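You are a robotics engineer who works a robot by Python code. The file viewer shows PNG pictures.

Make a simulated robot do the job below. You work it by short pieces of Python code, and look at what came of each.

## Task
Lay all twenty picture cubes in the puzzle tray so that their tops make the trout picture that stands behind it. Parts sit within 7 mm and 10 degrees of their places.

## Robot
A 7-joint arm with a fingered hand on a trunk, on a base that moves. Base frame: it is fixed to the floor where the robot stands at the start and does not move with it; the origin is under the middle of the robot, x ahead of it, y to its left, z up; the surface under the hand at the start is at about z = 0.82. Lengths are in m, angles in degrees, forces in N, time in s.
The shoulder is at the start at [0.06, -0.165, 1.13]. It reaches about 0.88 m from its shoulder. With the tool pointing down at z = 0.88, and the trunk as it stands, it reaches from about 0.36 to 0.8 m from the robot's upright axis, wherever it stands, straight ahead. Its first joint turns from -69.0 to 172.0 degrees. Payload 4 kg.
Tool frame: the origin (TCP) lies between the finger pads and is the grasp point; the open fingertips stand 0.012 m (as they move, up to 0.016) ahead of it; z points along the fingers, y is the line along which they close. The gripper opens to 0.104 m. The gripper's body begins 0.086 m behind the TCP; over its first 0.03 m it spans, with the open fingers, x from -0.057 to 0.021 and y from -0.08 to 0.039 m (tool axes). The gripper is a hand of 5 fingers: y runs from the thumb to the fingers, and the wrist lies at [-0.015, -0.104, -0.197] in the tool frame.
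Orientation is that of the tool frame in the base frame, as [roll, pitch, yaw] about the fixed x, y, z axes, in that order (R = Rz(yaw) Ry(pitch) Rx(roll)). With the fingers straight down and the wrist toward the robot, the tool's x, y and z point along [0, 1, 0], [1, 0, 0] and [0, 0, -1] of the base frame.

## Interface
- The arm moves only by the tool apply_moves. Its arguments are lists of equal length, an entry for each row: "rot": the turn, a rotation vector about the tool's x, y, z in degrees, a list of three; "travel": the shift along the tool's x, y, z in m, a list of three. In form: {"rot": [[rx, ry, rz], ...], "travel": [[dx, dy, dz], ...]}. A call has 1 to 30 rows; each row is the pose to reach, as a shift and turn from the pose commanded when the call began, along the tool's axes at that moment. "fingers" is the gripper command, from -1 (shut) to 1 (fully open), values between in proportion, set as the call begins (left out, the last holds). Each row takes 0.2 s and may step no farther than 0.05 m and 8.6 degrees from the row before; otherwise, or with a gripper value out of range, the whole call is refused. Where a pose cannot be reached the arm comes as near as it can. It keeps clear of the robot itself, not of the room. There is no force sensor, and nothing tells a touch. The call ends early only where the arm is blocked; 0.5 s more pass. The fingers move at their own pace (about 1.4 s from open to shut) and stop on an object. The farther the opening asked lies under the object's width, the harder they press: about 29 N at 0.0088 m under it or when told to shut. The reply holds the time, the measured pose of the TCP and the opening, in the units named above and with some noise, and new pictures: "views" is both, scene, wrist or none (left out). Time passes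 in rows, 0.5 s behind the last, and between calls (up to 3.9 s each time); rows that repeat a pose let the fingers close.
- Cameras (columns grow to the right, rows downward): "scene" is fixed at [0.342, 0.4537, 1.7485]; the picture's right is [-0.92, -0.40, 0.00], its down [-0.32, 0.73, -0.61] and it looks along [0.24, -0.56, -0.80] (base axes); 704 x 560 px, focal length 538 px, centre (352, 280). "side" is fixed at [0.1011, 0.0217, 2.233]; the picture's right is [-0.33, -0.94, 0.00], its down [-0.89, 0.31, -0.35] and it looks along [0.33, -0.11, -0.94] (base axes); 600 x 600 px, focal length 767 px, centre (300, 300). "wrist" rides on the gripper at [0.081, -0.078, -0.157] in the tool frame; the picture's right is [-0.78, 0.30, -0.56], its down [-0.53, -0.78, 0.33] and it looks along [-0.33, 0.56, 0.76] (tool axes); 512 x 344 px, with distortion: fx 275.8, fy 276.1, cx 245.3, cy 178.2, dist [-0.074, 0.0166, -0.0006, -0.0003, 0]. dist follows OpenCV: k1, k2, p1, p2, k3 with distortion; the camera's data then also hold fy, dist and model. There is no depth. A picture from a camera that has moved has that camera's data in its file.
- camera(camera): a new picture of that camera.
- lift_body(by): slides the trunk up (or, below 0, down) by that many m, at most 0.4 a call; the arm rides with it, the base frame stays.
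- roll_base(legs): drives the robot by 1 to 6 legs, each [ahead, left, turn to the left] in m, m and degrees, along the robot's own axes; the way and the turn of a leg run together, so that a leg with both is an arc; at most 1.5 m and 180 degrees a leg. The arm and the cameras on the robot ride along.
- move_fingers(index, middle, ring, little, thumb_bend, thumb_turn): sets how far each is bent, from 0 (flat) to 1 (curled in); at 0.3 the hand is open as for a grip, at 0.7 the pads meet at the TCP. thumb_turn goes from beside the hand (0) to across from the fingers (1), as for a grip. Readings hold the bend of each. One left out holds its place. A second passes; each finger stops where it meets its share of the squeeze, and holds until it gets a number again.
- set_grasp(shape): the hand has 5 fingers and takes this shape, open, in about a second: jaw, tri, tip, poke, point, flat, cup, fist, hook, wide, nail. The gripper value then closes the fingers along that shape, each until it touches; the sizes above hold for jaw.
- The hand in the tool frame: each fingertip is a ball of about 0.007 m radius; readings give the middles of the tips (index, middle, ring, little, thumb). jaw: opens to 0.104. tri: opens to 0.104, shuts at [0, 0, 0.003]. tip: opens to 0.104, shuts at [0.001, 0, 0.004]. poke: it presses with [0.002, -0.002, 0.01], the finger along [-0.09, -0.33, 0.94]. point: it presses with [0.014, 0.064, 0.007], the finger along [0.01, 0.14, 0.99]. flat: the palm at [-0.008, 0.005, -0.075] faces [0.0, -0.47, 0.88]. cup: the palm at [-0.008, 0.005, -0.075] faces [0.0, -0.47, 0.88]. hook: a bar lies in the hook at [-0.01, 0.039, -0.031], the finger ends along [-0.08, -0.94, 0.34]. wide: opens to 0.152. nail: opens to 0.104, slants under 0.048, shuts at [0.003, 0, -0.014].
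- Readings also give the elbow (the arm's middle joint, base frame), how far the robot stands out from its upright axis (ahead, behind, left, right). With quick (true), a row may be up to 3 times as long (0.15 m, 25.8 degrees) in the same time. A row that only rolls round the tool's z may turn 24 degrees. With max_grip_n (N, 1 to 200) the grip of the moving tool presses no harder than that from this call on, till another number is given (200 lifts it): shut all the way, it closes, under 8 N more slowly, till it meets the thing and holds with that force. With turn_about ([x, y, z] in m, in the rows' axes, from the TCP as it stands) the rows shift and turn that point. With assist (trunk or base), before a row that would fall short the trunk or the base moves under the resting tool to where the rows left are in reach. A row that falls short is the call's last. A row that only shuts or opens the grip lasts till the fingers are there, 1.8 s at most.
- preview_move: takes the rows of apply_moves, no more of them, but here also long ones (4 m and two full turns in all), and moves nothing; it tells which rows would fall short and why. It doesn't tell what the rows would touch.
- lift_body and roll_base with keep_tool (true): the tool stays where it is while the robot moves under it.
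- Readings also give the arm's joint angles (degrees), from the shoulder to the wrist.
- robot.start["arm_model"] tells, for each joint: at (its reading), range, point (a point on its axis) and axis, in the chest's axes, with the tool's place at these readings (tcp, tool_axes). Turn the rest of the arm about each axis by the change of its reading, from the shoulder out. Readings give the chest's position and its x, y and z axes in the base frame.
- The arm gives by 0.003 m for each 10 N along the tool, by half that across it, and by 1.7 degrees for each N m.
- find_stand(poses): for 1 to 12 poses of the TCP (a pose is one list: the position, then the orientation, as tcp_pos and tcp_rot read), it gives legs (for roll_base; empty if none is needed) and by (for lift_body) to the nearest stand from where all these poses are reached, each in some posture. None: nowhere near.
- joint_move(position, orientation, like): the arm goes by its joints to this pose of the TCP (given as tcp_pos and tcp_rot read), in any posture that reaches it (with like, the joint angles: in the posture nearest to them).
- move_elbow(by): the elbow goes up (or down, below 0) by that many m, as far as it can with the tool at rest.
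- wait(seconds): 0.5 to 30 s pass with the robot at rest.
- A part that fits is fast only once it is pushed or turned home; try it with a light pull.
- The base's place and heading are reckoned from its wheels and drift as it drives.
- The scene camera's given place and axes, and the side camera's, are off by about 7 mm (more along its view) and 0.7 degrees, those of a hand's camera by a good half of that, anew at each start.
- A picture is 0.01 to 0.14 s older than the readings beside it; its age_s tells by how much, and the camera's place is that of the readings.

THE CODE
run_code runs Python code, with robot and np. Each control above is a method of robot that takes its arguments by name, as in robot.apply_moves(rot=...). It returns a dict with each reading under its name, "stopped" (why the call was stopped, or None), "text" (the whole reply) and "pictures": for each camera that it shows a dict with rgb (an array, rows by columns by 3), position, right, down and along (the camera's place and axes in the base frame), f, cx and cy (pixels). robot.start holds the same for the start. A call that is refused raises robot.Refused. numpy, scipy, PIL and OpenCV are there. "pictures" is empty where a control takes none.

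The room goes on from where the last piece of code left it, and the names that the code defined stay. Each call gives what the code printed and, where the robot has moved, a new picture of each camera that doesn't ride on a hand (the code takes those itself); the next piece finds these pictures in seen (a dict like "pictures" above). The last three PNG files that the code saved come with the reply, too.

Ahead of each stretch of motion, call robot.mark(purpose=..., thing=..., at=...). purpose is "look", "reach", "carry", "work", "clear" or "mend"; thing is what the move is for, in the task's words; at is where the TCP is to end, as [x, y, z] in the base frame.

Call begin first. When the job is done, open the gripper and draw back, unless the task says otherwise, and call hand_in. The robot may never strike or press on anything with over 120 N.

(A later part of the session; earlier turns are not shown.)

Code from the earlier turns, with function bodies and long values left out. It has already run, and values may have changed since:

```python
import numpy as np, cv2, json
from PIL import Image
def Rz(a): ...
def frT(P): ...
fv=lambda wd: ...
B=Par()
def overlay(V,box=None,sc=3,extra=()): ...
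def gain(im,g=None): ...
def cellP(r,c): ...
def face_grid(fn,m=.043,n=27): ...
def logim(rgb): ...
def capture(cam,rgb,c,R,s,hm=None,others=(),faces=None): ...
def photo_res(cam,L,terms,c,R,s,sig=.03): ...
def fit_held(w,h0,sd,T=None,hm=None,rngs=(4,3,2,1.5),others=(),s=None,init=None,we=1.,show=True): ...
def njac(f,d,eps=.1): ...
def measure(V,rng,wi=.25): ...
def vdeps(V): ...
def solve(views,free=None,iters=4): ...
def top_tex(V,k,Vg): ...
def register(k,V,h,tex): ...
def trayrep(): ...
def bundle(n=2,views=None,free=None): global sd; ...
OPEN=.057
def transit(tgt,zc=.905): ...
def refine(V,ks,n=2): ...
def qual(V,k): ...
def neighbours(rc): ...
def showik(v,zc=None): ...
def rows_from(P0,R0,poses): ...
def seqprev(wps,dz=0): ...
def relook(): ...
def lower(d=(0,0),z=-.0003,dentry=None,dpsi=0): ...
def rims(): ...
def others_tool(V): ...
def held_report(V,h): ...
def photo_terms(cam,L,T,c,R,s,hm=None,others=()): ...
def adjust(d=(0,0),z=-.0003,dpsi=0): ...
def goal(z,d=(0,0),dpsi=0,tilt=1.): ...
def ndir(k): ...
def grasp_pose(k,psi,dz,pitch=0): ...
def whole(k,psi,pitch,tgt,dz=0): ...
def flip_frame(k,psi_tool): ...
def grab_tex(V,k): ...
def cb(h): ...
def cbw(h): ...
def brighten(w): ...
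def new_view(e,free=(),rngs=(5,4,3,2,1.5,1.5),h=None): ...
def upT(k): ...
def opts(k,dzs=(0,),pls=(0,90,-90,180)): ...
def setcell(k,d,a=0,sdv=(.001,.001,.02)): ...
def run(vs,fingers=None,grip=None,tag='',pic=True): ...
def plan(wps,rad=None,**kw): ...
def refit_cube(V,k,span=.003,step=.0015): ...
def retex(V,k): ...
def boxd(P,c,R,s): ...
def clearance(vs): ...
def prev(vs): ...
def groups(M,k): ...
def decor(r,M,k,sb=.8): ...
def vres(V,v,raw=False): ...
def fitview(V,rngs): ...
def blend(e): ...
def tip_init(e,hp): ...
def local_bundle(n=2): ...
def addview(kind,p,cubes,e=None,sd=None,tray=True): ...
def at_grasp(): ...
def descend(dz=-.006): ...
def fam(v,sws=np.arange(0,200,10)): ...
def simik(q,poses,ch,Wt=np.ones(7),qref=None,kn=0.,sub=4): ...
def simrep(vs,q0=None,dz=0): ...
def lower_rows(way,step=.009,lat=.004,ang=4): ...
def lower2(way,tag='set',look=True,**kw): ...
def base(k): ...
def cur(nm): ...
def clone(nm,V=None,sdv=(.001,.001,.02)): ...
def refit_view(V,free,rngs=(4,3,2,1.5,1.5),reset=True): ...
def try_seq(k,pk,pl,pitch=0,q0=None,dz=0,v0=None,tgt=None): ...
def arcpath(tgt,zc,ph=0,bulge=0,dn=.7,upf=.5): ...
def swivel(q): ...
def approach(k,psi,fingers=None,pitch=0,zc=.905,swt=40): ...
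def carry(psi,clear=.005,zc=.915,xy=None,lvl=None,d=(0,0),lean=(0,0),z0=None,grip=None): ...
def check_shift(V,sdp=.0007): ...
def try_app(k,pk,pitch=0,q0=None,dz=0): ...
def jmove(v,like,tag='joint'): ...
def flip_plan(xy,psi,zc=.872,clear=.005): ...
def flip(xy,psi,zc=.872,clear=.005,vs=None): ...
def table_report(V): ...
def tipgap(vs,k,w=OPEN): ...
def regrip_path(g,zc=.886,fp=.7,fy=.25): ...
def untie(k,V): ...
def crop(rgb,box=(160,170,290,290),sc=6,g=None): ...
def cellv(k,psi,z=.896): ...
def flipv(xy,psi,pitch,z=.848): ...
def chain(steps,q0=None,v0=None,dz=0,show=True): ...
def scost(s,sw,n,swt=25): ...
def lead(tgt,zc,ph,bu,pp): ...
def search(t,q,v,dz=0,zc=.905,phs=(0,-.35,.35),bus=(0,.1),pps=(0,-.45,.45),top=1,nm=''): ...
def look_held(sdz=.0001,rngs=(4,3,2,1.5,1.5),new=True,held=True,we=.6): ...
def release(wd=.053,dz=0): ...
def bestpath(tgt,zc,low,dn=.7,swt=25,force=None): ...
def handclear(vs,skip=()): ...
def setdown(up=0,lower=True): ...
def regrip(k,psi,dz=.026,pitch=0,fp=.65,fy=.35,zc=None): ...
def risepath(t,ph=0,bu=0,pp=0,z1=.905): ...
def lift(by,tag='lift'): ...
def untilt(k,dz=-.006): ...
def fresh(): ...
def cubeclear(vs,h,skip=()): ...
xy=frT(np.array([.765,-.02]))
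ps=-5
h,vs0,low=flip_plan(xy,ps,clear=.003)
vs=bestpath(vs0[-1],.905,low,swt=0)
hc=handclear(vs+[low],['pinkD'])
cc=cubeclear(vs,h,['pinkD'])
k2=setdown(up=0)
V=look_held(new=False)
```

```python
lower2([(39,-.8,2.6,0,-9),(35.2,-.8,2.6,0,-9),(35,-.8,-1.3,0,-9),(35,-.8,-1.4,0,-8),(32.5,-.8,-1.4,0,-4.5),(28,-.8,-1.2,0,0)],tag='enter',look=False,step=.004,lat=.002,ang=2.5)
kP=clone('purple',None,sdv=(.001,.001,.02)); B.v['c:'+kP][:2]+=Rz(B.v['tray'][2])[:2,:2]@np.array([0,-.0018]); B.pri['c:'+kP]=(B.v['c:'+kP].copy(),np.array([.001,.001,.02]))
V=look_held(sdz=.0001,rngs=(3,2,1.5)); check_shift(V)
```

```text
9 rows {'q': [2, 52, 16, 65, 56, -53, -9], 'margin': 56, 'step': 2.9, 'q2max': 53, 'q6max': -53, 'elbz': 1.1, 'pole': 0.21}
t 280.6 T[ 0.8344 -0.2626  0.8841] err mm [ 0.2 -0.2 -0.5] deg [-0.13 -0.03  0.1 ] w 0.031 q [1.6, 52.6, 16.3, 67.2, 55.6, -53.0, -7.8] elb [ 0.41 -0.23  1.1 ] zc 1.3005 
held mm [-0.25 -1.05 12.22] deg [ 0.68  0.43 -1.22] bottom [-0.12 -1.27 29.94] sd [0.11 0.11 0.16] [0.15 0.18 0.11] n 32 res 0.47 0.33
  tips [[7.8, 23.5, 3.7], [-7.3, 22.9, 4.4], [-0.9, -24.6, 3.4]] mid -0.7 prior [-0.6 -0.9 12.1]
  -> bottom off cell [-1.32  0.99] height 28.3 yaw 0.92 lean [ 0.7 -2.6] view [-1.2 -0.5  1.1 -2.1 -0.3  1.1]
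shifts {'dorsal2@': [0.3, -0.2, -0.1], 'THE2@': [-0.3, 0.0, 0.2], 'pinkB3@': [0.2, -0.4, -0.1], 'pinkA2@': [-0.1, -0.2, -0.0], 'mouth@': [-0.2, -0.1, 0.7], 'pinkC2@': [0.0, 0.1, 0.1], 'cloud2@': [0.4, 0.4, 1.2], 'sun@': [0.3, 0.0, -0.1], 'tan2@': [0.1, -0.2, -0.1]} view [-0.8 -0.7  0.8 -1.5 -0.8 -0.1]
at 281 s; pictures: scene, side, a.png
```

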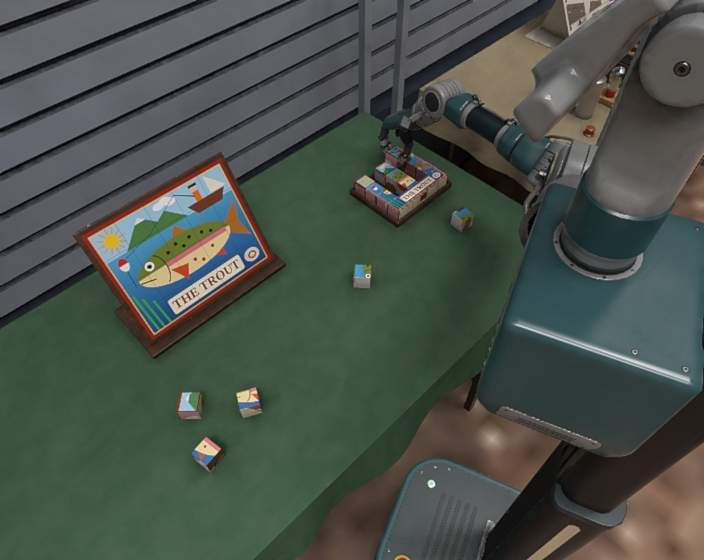

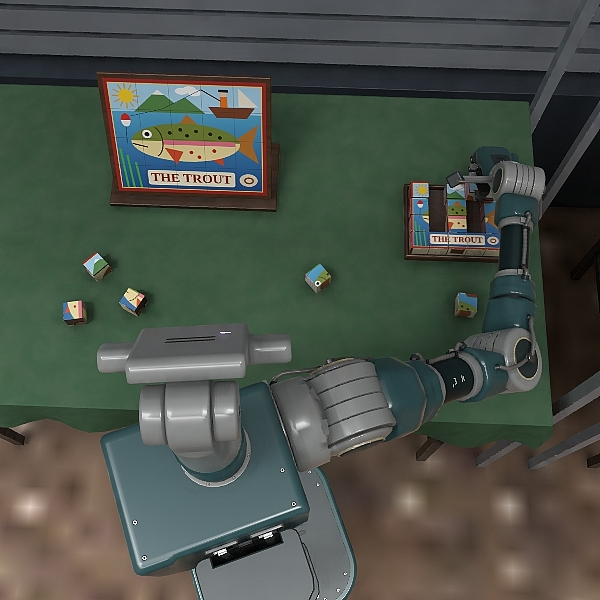

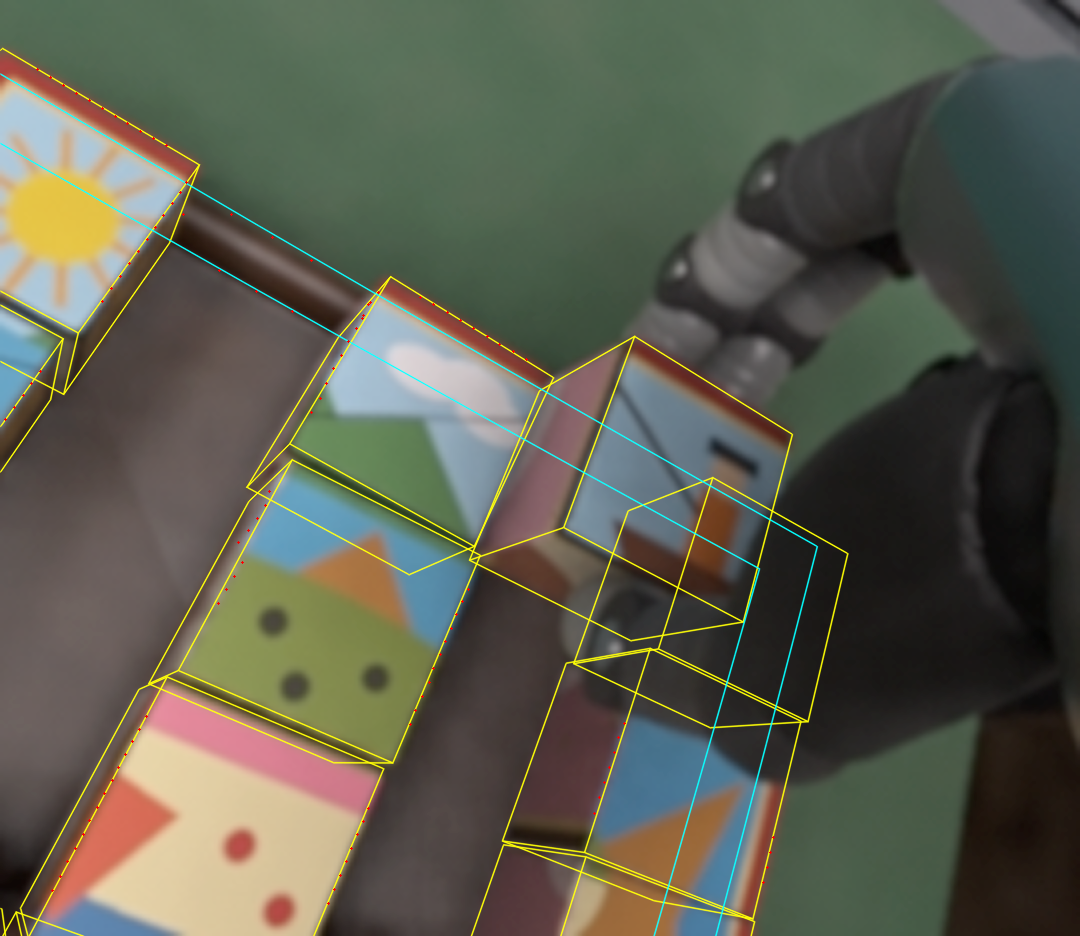

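```python
lower2([(24,-1.2,.7),(14,-1.3,.3),(8,-1.3,0),(2,-.3,-1.0),(-.3,.1,-1.0)],look=False,step=.007,ang=2)
kc=clone('cloud',None,sdv=(.001,.001,.03))
V=look_held(sdz=.0002,rngs=(3,2,1.5)); refit_view(V,[kc],rngs=(2,1.5,1.5),reset=False); V=look_held(sdz=.0002,new=False); check_shift(V); trayrep()
```

```text
7 rows {'q': [3, 50, 14, 63, 52, -48, -8], 'margin': 61, 'step': 2.3, 'q2max': 52, 'q6max': -48, 'elbz': 1.09, 'pole': 0.21}
t 282.5 T[ 0.8347 -0.2625  0.8554] err mm [-0.6  0.5 -0.6] deg [ 0.25 -0.07 -0.09] w 0.0306 q [2.6, 50.6, 13.9, 64.9, 51.6, -49.0, -7.4] elb [ 0.41 -0.22  1.09] zc 1.3005 
held mm [-0.6  -0.88 12.88] deg [ 0.43 -0.73  0.36] bottom [-0.82 -1.02 30.6 ] sd [0.15 0.15 0.23] [0.18 0.2  0.11] n 23 res 0.22 0.47
  tips [[7.8, 23.5, 3.7], [-9.4, 22.8, 3.6], [-0.1, -25.4, 2.7]] mid -1.12 prior [-0.6 -1.3 12.1]
  -> bottom off cell [-0.51 -2.07] height -0.7 yaw -1.43 lean [0.  1.2] view [-0.6  0.3  0.6 -0.8  1.1  1.5]
held mm [-0.59 -0.89 12.87] deg [ 0.45 -0.74  0.36] bottom [-0.82 -1.03 30.59] sd [0.15 0.15 0.23] [0.18 0.2  0.11] n 23 res 0.23 0.47
  tips [[7.8, 23.5, 3.7], [-9.4, 22.8, 3.6], [-0.1, -25.4, 2.7]] mid -1.12 prior [-0.6 -1.3 12.1]
  -> bottom off cell [-0.51 -2.06] height -0.6 yaw -1.42 lean [0.1 1.2] view [-0.7  0.2  0.6 -1.1  1.4  0.7]
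shifts {'dorsal2@': [0.3, 0.0, -0.0], 'pinkB3@': [0.4, 0.0, -0.1], 'pinkA2@': [0.1, 0.0, -0.0], 'mouth@': [-0.1, -0.1, 0.1], 'pinkC2@': [0.1, 0.1, 0.4], 'cloud3@': [0.4, 0.1, 0.1], 'sun@': [0.4, 0.1, -0.0], 'tan2@': [0.3, -0.2, -0.2]} view [-0.3  0.4  0.6  1.9 -0.4  1.1]
 -0.1 -0.4 +0.2d|       .        | -0.4 +1.2 -0.6d|       .        | -2.3 -0.1 +0.3d
 -0.5 +0.9 +0.1d|       .        | -0.5 -0.4 +0.3d|       .        | -1.4 +1.3 +0.4d
 -0.9 +0.7 +0.5d|       .        | -0.3 +0.3 +0.6d|       .        | -0.4 +0.5 +0.8d
 -0.5 +0.9 +0.1d| -0.0 +1.3 +0.0d| +0.2 +0.5 -0.1d| +0.3 +1.2 +0.1d| +0.2 +1.5 +0.4d
at 282 s; pictures: scene, side, a.png
```

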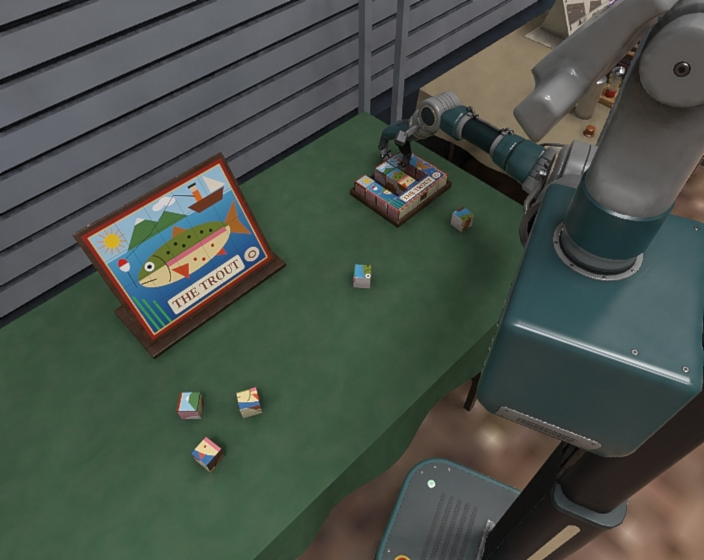

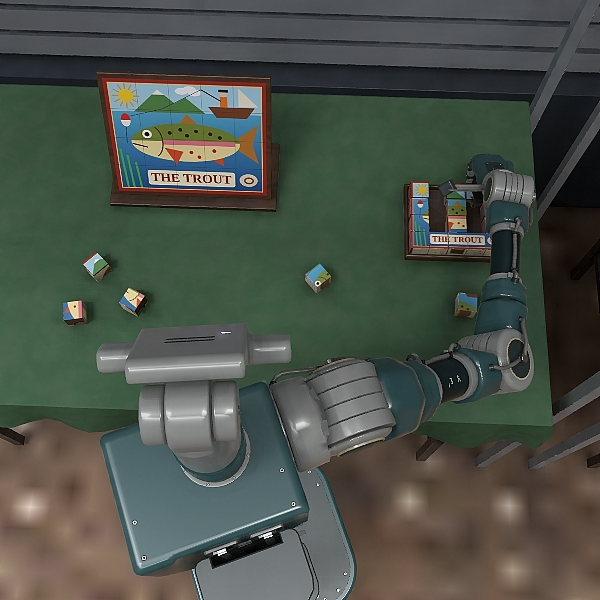

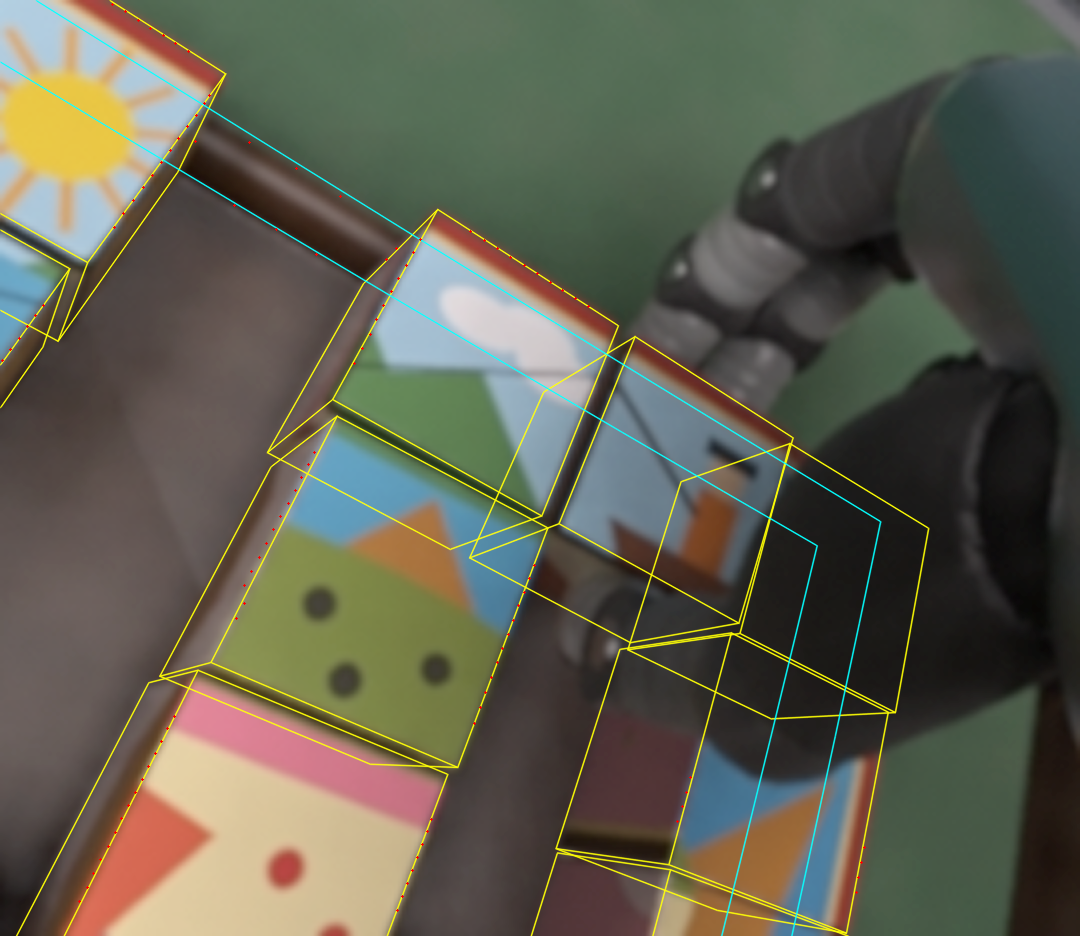

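```python
V=release(.051); Image.open('a.png').save('b.png')
B.v['c:'+kP][:2]=cellP(0,4)+Rz(B.v['tray'][2])[:2,:2]@np.array([-.002,-.0005]); B.pri['c:'+kP]=(B.v['c:'+kP].copy(),np.array([.001,.001,.02]))
V=approach('mount',46,fingers=fv(OPEN),swt=-10)
```

```text
t 284.2 T[ 0.8342 -0.2626  0.8553] err mm [-1.1  0.3 -0.7] deg [ 0.25 -0.07  0.01] w 0.0503 q [2.4, 50.5, 14.0, 65.0, 51.6, -48.9, -7.3] elb [ 0.41 -0.22  1.09] zc 1.3005 
held mm [-0.55  0.32 14.05] deg [ 0.81 -0.48 -0.15] bottom [-0.7   0.07 31.77] sd [0.15 0.16 0.24] [0.18 0.2  0.11] n 24 res 0.11 0.42
  tips [[8.1, 31.9, 4.0], [-9.1, 33.4, 5.0], [0.2, -34.1, 3.5]] mid -0.73 prior [-0.6 -1.3 12.1]
  -> bottom off cell [ 0.1  -2.13] height -2.0 yaw -0.94 lean [0.4 0.9] view [-0.8  0.5  0.4 -0.6  0.5  0.9]
 -0.1 -0.4 +0.2d|       .        | -0.4 +1.2 -0.6d| -0.7 -0.6 -0.6d| -2.3 -0.1 +0.3d
 -0.5 +0.9 +0.1d|       .        | -0.5 -0.4 +0.3d|       .        | -1.4 +1.3 +0.4d
 -0.9 +0.7 +0.5d|       .        | -0.3 +0.3 +0.6d|       .        | -0.4 +0.5 +0.8d
 -0.5 +0.9 +0.1d| -0.0 +1.3 +0.0d| +0.2 +0.5 -0.1d| +0.3 +1.2 +0.1d| +0.2 +1.5 +0.4d
clearance {'picture': 0.066, 'foot': 0.055, 'pole': 0.264, 'cubes': 0.034}
path (0, 0, 0) 20 rows {'q': [30, -4, -43, 75, 5, -64, 22], 'margin': 19, 'step': 8.4, 'q2max': 53, 'q6max': -51, 'elbz': 1.0, 'pole': 0.21} swivel 20 every row is in reach
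t 289.4 T[0.6529 0.4798 0.886 ] err mm [ 0.1 -0.9 -0.5] deg [-0.    0.2   0.14] w 0.0564 q [36.0, 1.8, -50.8, 80.6, 11.4, -69.6, 29.3] elb [0.48 0.1  1.03] zc 1.3004 
cube moved by [-0.2  0.   0.5] quality (55, 0.24) view [-0.4 -0.1 -0.   0.2 -0.3  0.9]
at 289 s; pictures: scene, side, b.png, a.png
```

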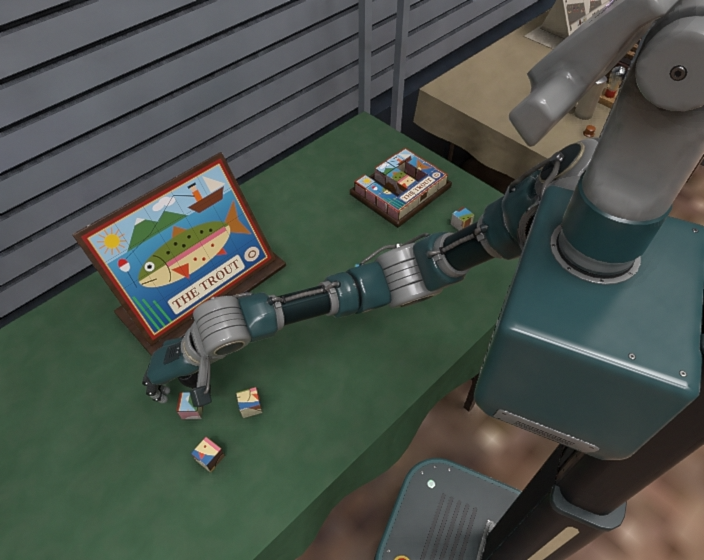

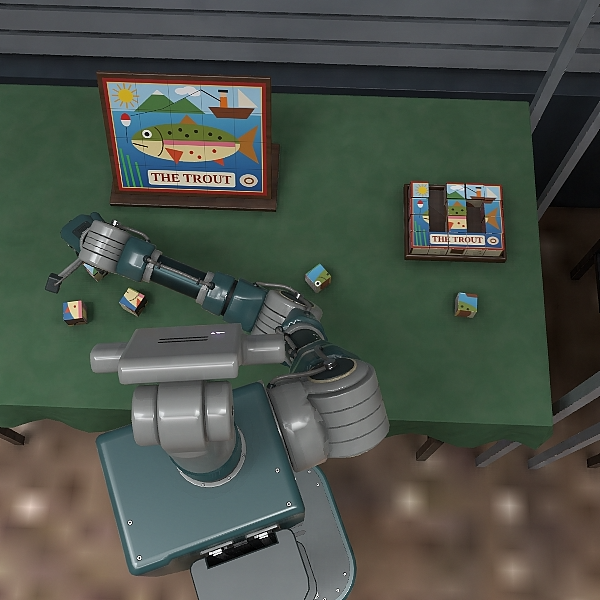

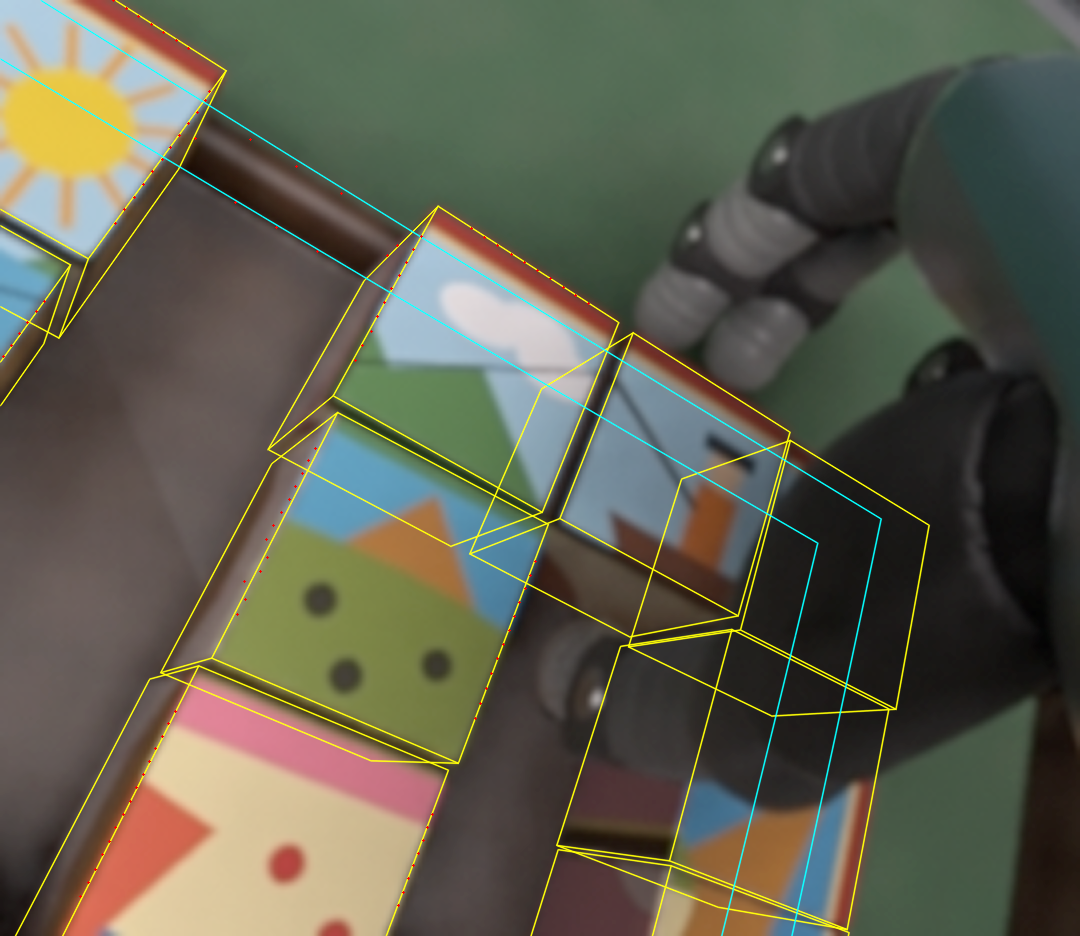

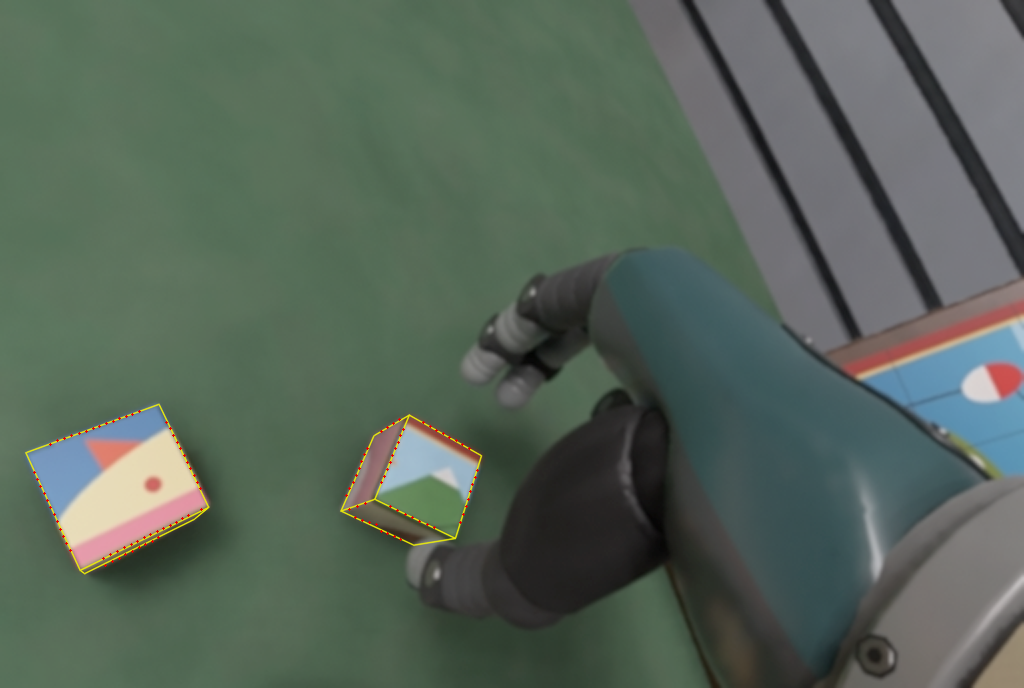

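```python
descend(-.006)
V=carry(0,d=(-0.6,2.6),lean=(0,-10),zc=.91); check_shift(V); local_bundle(1); V=look_held(new=False); Image.fromarray(gain(overlay(V,sc=2))).save('b.png')
```

```text
t 290.5 T[0.6526 0.4793 0.8484] err mm [-0.2 -0.6 -0.3] deg [-0.    0.1   0.16] w 0.0564 q [34.3, 1.4, -51.5, 75.7, 10.4, -63.7, 28.7] elb [0.47 0.1  1.03] zc 1.3004 
in tool [-0.1 -0.3 12.4] [ 0.1 -0.2 -1.1] (55, 0.23) {'+z': 620, '+y': 543, '-x': 492}
clearance {'picture': 0.06, 'foot': 0.054, 'pole': 0.282, 'cubes': 0.035}
path (-0.35, 0, 0) 18 rows {'q': [2, 58, -4, 74, 50, -44, 15], 'margin': 25, 'step': 17.7, 'q2max': 61, 'q6max': -44, 'elbz': 1.01, 'pole': 0.19} swivel 71 every row is in reach
t 295.8 T[ 0.8328 -0.192   0.8978] err mm [-0.9 -0.8  0.7] deg [ 0.19 -0.2  -0.07] w 0.0332 q [-1.6, 63.5, -0.3, 75.1, 68.2, -43.8, 10.1] elb [ 0.41 -0.26  1.15] zc 1.3006 
held mm [-0.4  -0.5  12.38] deg [-0.08 -1.24 -0.85] bottom [-0.78 -0.47 30.1 ] sd [0.09 0.09 0.11] [0.23 0.2  0.11] n 43 res 0.18 0.21
  tips [[9.0, 22.3, 3.7], [-8.1, 21.7, 3.5], [0.0, -25.1, 3.6]] mid -1.55 prior [-0.1 -1.8 12.4]
  -> bottom off cell [-0.61  0.47] height 41.6 yaw 0.2 lean [ 0.1 -8.5] view [-0.1  0.3  1.7  0.2  0.5  0.3]
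shifts {'dorsal2@': [0.0, -0.4, 0.2], 'pinkB3@': [0.0, -0.5, -0.4], 'mouth@': [-0.2, -0.2, -0.0], 'pinkC2@': [-0.2, -0.3, -0.1], 'sun@': [-0.0, -0.3, -0.1], 'purple4@': [0.1, 0.1, -0.0], 'tan2@': [-0.2, 0.0, -0.3]} view [ 0.2  0.3  1.3  0.1  0.6 -0.6]
 +0.0 -0.4 +0.1d|       .        | -0.3 +1.1 -0.6d| -0.6 -0.7 -0.6d| -1.9 -0.5 +0.3d
 -0.5 +0.9 +0.2d|       .        | -0.4 -0.4 +0.3d|       .        | -1.4 +1.3 +0.3d
 -0.9 +0.7 +0.4d|       .        | -0.3 +0.2 +0.4d|       .        | -0.3 +0.5 +0.8d
 -0.5 +0.9 +0.1d| -0.0 +1.3 +0.1d| +0.2 +0.5 -0.1d| +0.3 +1.2 +0.1d| +0.2 +1.4 +0.4d
held mm [-0.4  -0.5  12.38] deg [-0.08 -1.24 -0.85] bottom [-0.78 -0.47 30.1 ] sd [0.09 0.09 0.11] [0.23 0.2  0.11] n 43 res 0.18 0.21
  tips [[9.0, 22.3, 3.7], [-8.1, 21.7, 3.5], [0.0, -25.1, 3.6]] mid -1.55 prior [-0.1 -1.8 12.4]
  -> bottom off cell [-0.59  0.45] height 41.7 yaw 0.19 lean [ 0.1 -8.5] view [-0.   0.4  1.5  0.8  0.7  0.7]
at 296 s; pictures: scene, side, a.png, b.png
```

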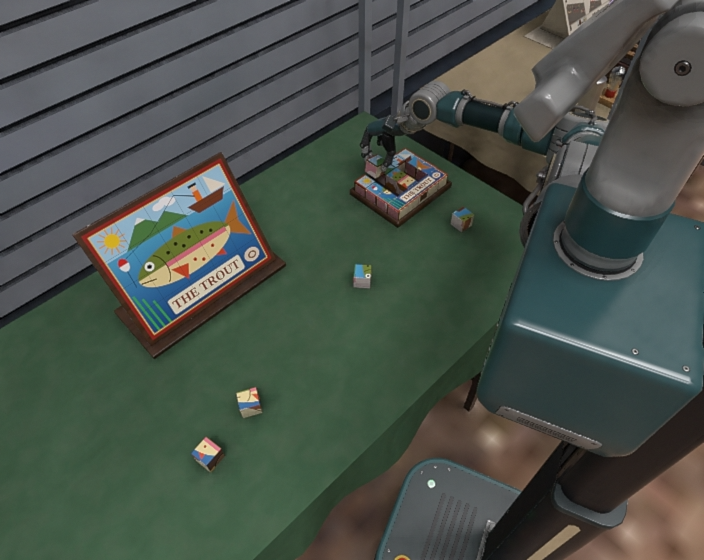

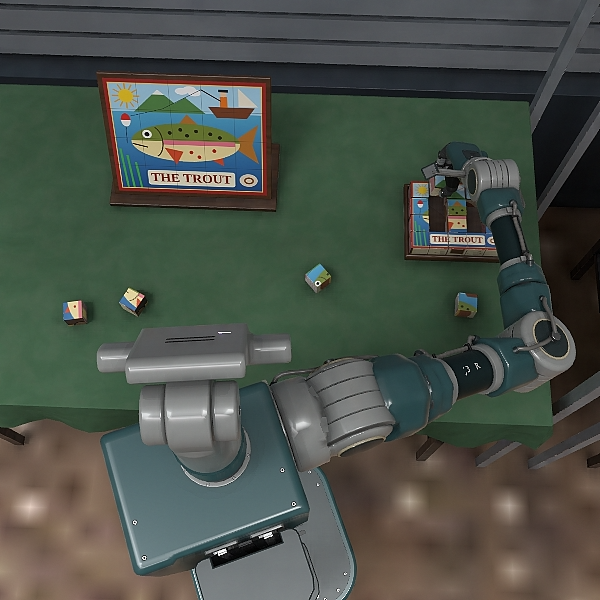

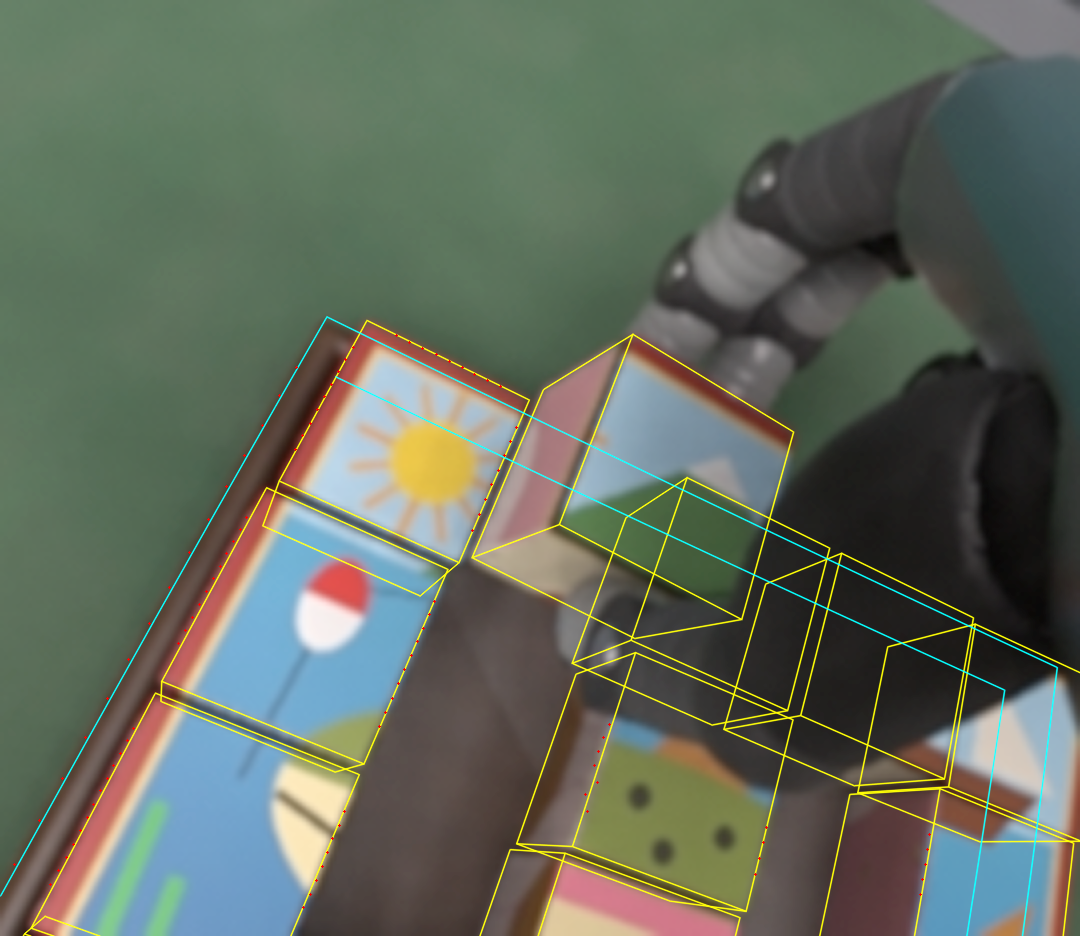

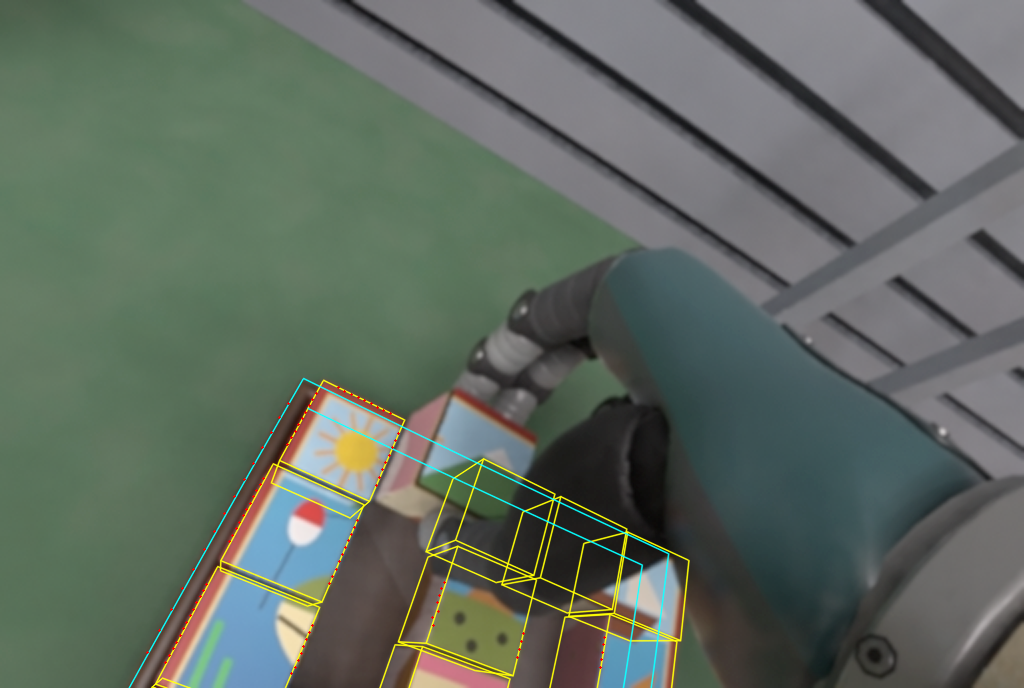

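```python
lower2([(39,-.8,2.2,0,-8.7),(35.2,-.8,2.2,0,-8.7),(35,-.8,-1.9,0,-8.7),(35,-.8,-2.0,0,-8),(32.5,-.8,-2.0,0,-4),(28,-.8,-1.6,0,.8)],tag='enter',look=False,step=.004,lat=.0022,ang=2.5)
kc=clone('cloud',None,sdv=(.001,.001,.02)); B.v['c:'+kc][:2]+=Rz(B.v['tray'][2])[:2,:2]@np.array([0,-.0015]); B.pri['c:'+kc]=(B.v['c:'+kc].copy(),np.array([.001,.001,.02]))
V=look_held(sdz=.0001,rngs=(3,2,1.5)); check_shift(V)
```

```text
9 rows {'q': [0, 62, -5, 78, 53, -44, 19], 'margin': 64, 'step': 4.3, 'q2max': 63, 'q6max': -43, 'elbz': 1.14, 'pole': 0.18}
t 298.0 T[ 0.8333 -0.1864  0.8838] err mm [-0.2  2.   0.1] deg [-0.1   0.02  0.06] w 0.0332 q [-0.1, 62.6, -4.6, 79.3, 51.7, -45.1, 20.7] elb [ 0.42 -0.26  1.14] zc 1.3006 
held mm [-0.45 -0.58 12.42] deg [ 0.24 -1.93 -0.99] bottom [-1.05 -0.65 30.13] sd [0.14 0.08 0.1 ] [0.23 0.32 0.16] n 34 res 0.33 0.26
  tips [[9.0, 22.3, 3.7], [-8.1, 21.7, 3.5], [0.0, -25.1, 3.6]] mid -1.55 prior [-0.1 -1.8 12.4]
  -> bottom off cell [-0.95 -0.12] height 28.1 yaw -0.22 lean [-0.1  1. ] view [0.1 0.5 0.9 2.3 0.5 4.7]
shifts {'dorsal2@': [-0.0, -0.1, 0.3], 'pinkB3@': [0.1, -0.3, -0.4], 'mouth@': [-0.1, 0.1, -0.1], 'pinkC2@': [-0.2, 0.1, 0.1], 'sun@': [-0.3, 0.6, -0.7], 'purple4@': [0.1, 0.1, -0.0], 'tan2@': [-0.2, -0.1, -0.2]} view [ 0.1 -0.1  0.7 -0.1 -1.1  0.8]
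at 298 s; pictures: scene, side, a.png
```

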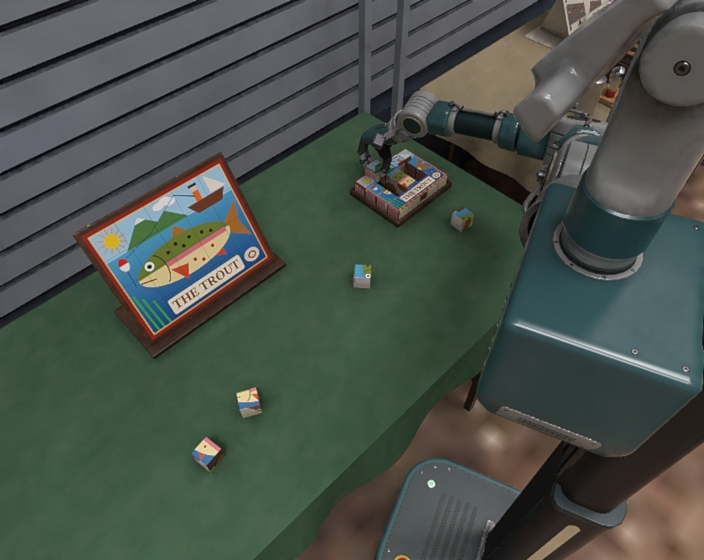

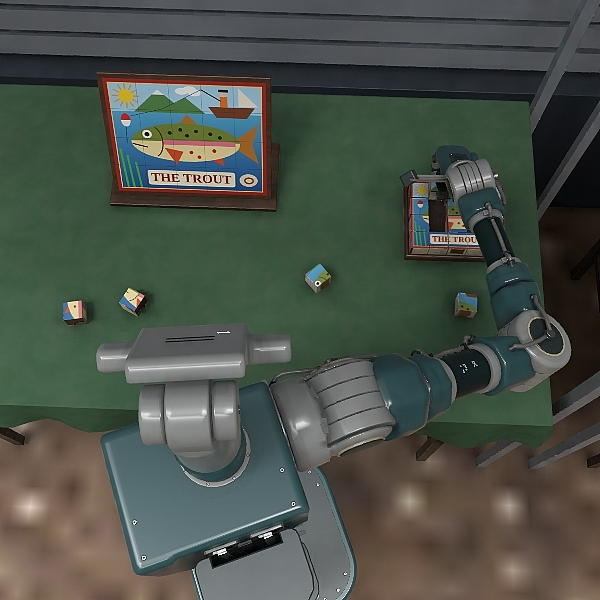

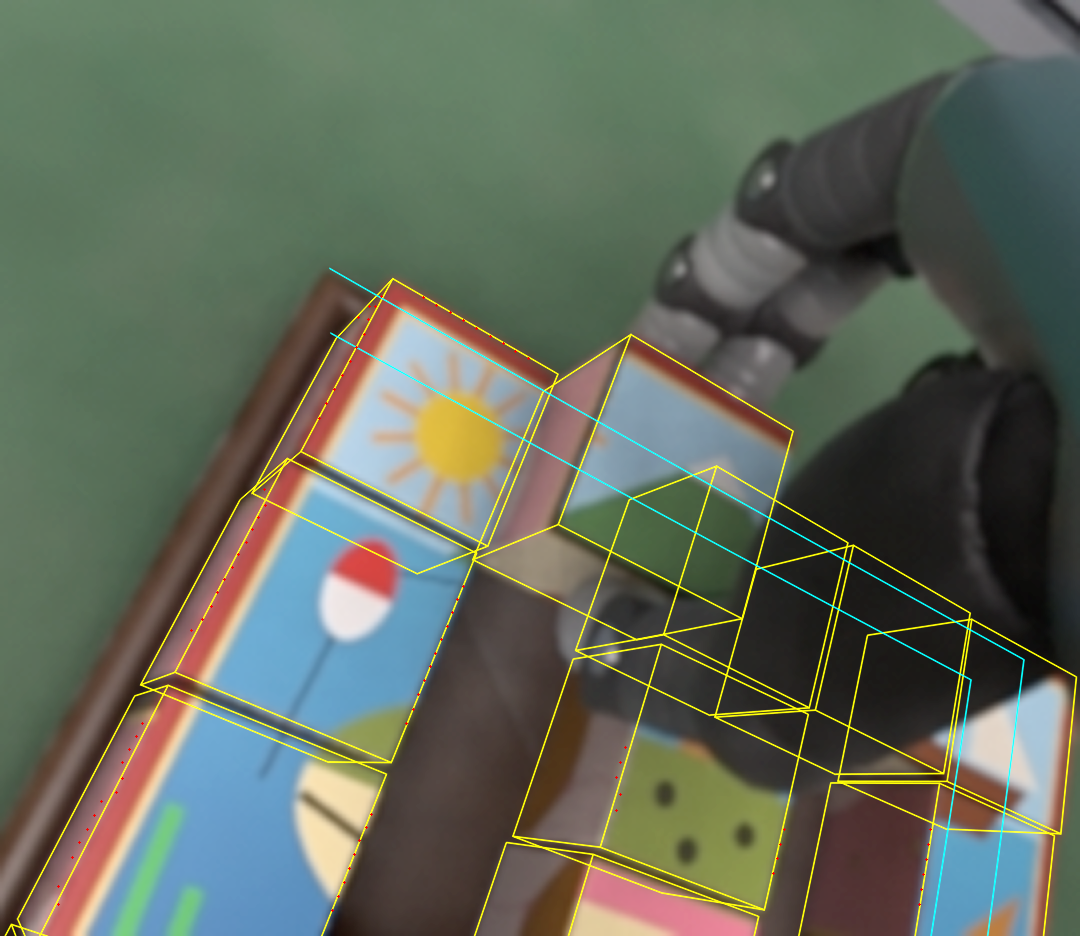

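```python
lower2([(22,-1.2,-.1,0,.5),(14,-1.3,0,0,.5),(8,-1.3,0,0,.5),(2,0,0,0,.5),(-.2,.4,0,0,.5)],look=False,step=.007,ang=2)
ks=clone('sun',None,sdv=(.001,.001,.03))
V=look_held(sdz=.0002,rngs=(3,2,1.5)); refit_view(V,[ks],rngs=(2,1.5,1.5),reset=False); V=look_held(sdz=.0002,new=False); check_shift(V); trayrep()
```

```text
6 rows {'q': [2, 59, -7, 73, 53, -42, 16], 'margin': 66, 'step': 3.0, 'q2max': 62, 'q6max': -42, 'elbz': 1.13, 'pole': 0.19}
t 299.7 T[ 0.8348 -0.1878  0.8541] err mm [-0.   0.7 -1.3] deg [ 0.29 -0.12 -0.12] w 0.0332 q [2.3, 59.7, -6.9, 74.5, 52.2, -42.7, 16.8] elb [ 0.42 -0.25  1.13] zc 1.3006 
held mm [-0.52 -0.46 12.59] deg [ 0.28 -1.58 -1.13] bottom [-1.01 -0.55 30.3 ] sd [0.2  0.17 0.24] [0.28 0.4  0.19] n 17 res 0.39 0.39
  tips [[9.0, 22.3, 3.7], [-8.1, 21.7, 3.5], [0.0, -25.1, 3.6]] mid -1.55 prior [-0.1 -1.8 12.4]
  -> bottom off cell [-0.2  -0.45] height -0.5 yaw 0.29 lean [0.3 0.4] view [-0.3  0.8  0.3  2.1  2.6  6.5]
held mm [-0.53 -0.45 12.6 ] deg [ 0.25 -1.59 -1.12] bottom [-1.03 -0.52 30.31] sd [0.2  0.17 0.24] [0.28 0.4  0.19] n 23 res 0.39 0.39
  tips [[9.0, 22.3, 3.7], [-8.1, 21.7, 3.5], [0.0, -25.1, 3.6]] mid -1.55 prior [-0.1 -1.8 12.4]
  -> bottom off cell [-0.33 -0.27] height -0.9 yaw 0.5 lean [0.6 0.5] view [-0.3  0.1  0.7 -1.4 -0.4  0.6]
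shifts {'dorsal2@': [0.0, -0.2, 0.0], 'mouth@': [0.0, 0.0, -0.0], 'pinkC2@': [-0.1, 0.0, 0.2], 'sun2@': [0.1, 0.0, 0.1], 'tan2@': [-0.3, -0.1, 0.0]} view [-0.3  0.1  0.3 -0.4 -0.3 -0.1]
 -0.3 +0.4 -0.3d|       .        | -0.3 -0.4 -0.6d| -0.6 -0.7 -0.6d| -1.9 -0.5 +0.3d
 -0.5 +0.9 +0.2d|       .        | -0.4 -0.4 +0.3d|       .        | -1.4 +1.3 +0.3d
 -0.9 +0.7 +0.4d|       .        | -0.3 +0.2 +0.4d|       .        | -0.3 +0.5 +0.8d
 -0.5 +0.9 +0.1d| -0.0 +1.3 +0.1d| +0.2 +0.5 -0.1d| +0.3 +1.2 +0.1d| +0.2 +1.4 +0.4d
at 300 s; pictures: scene, side, a.png
```

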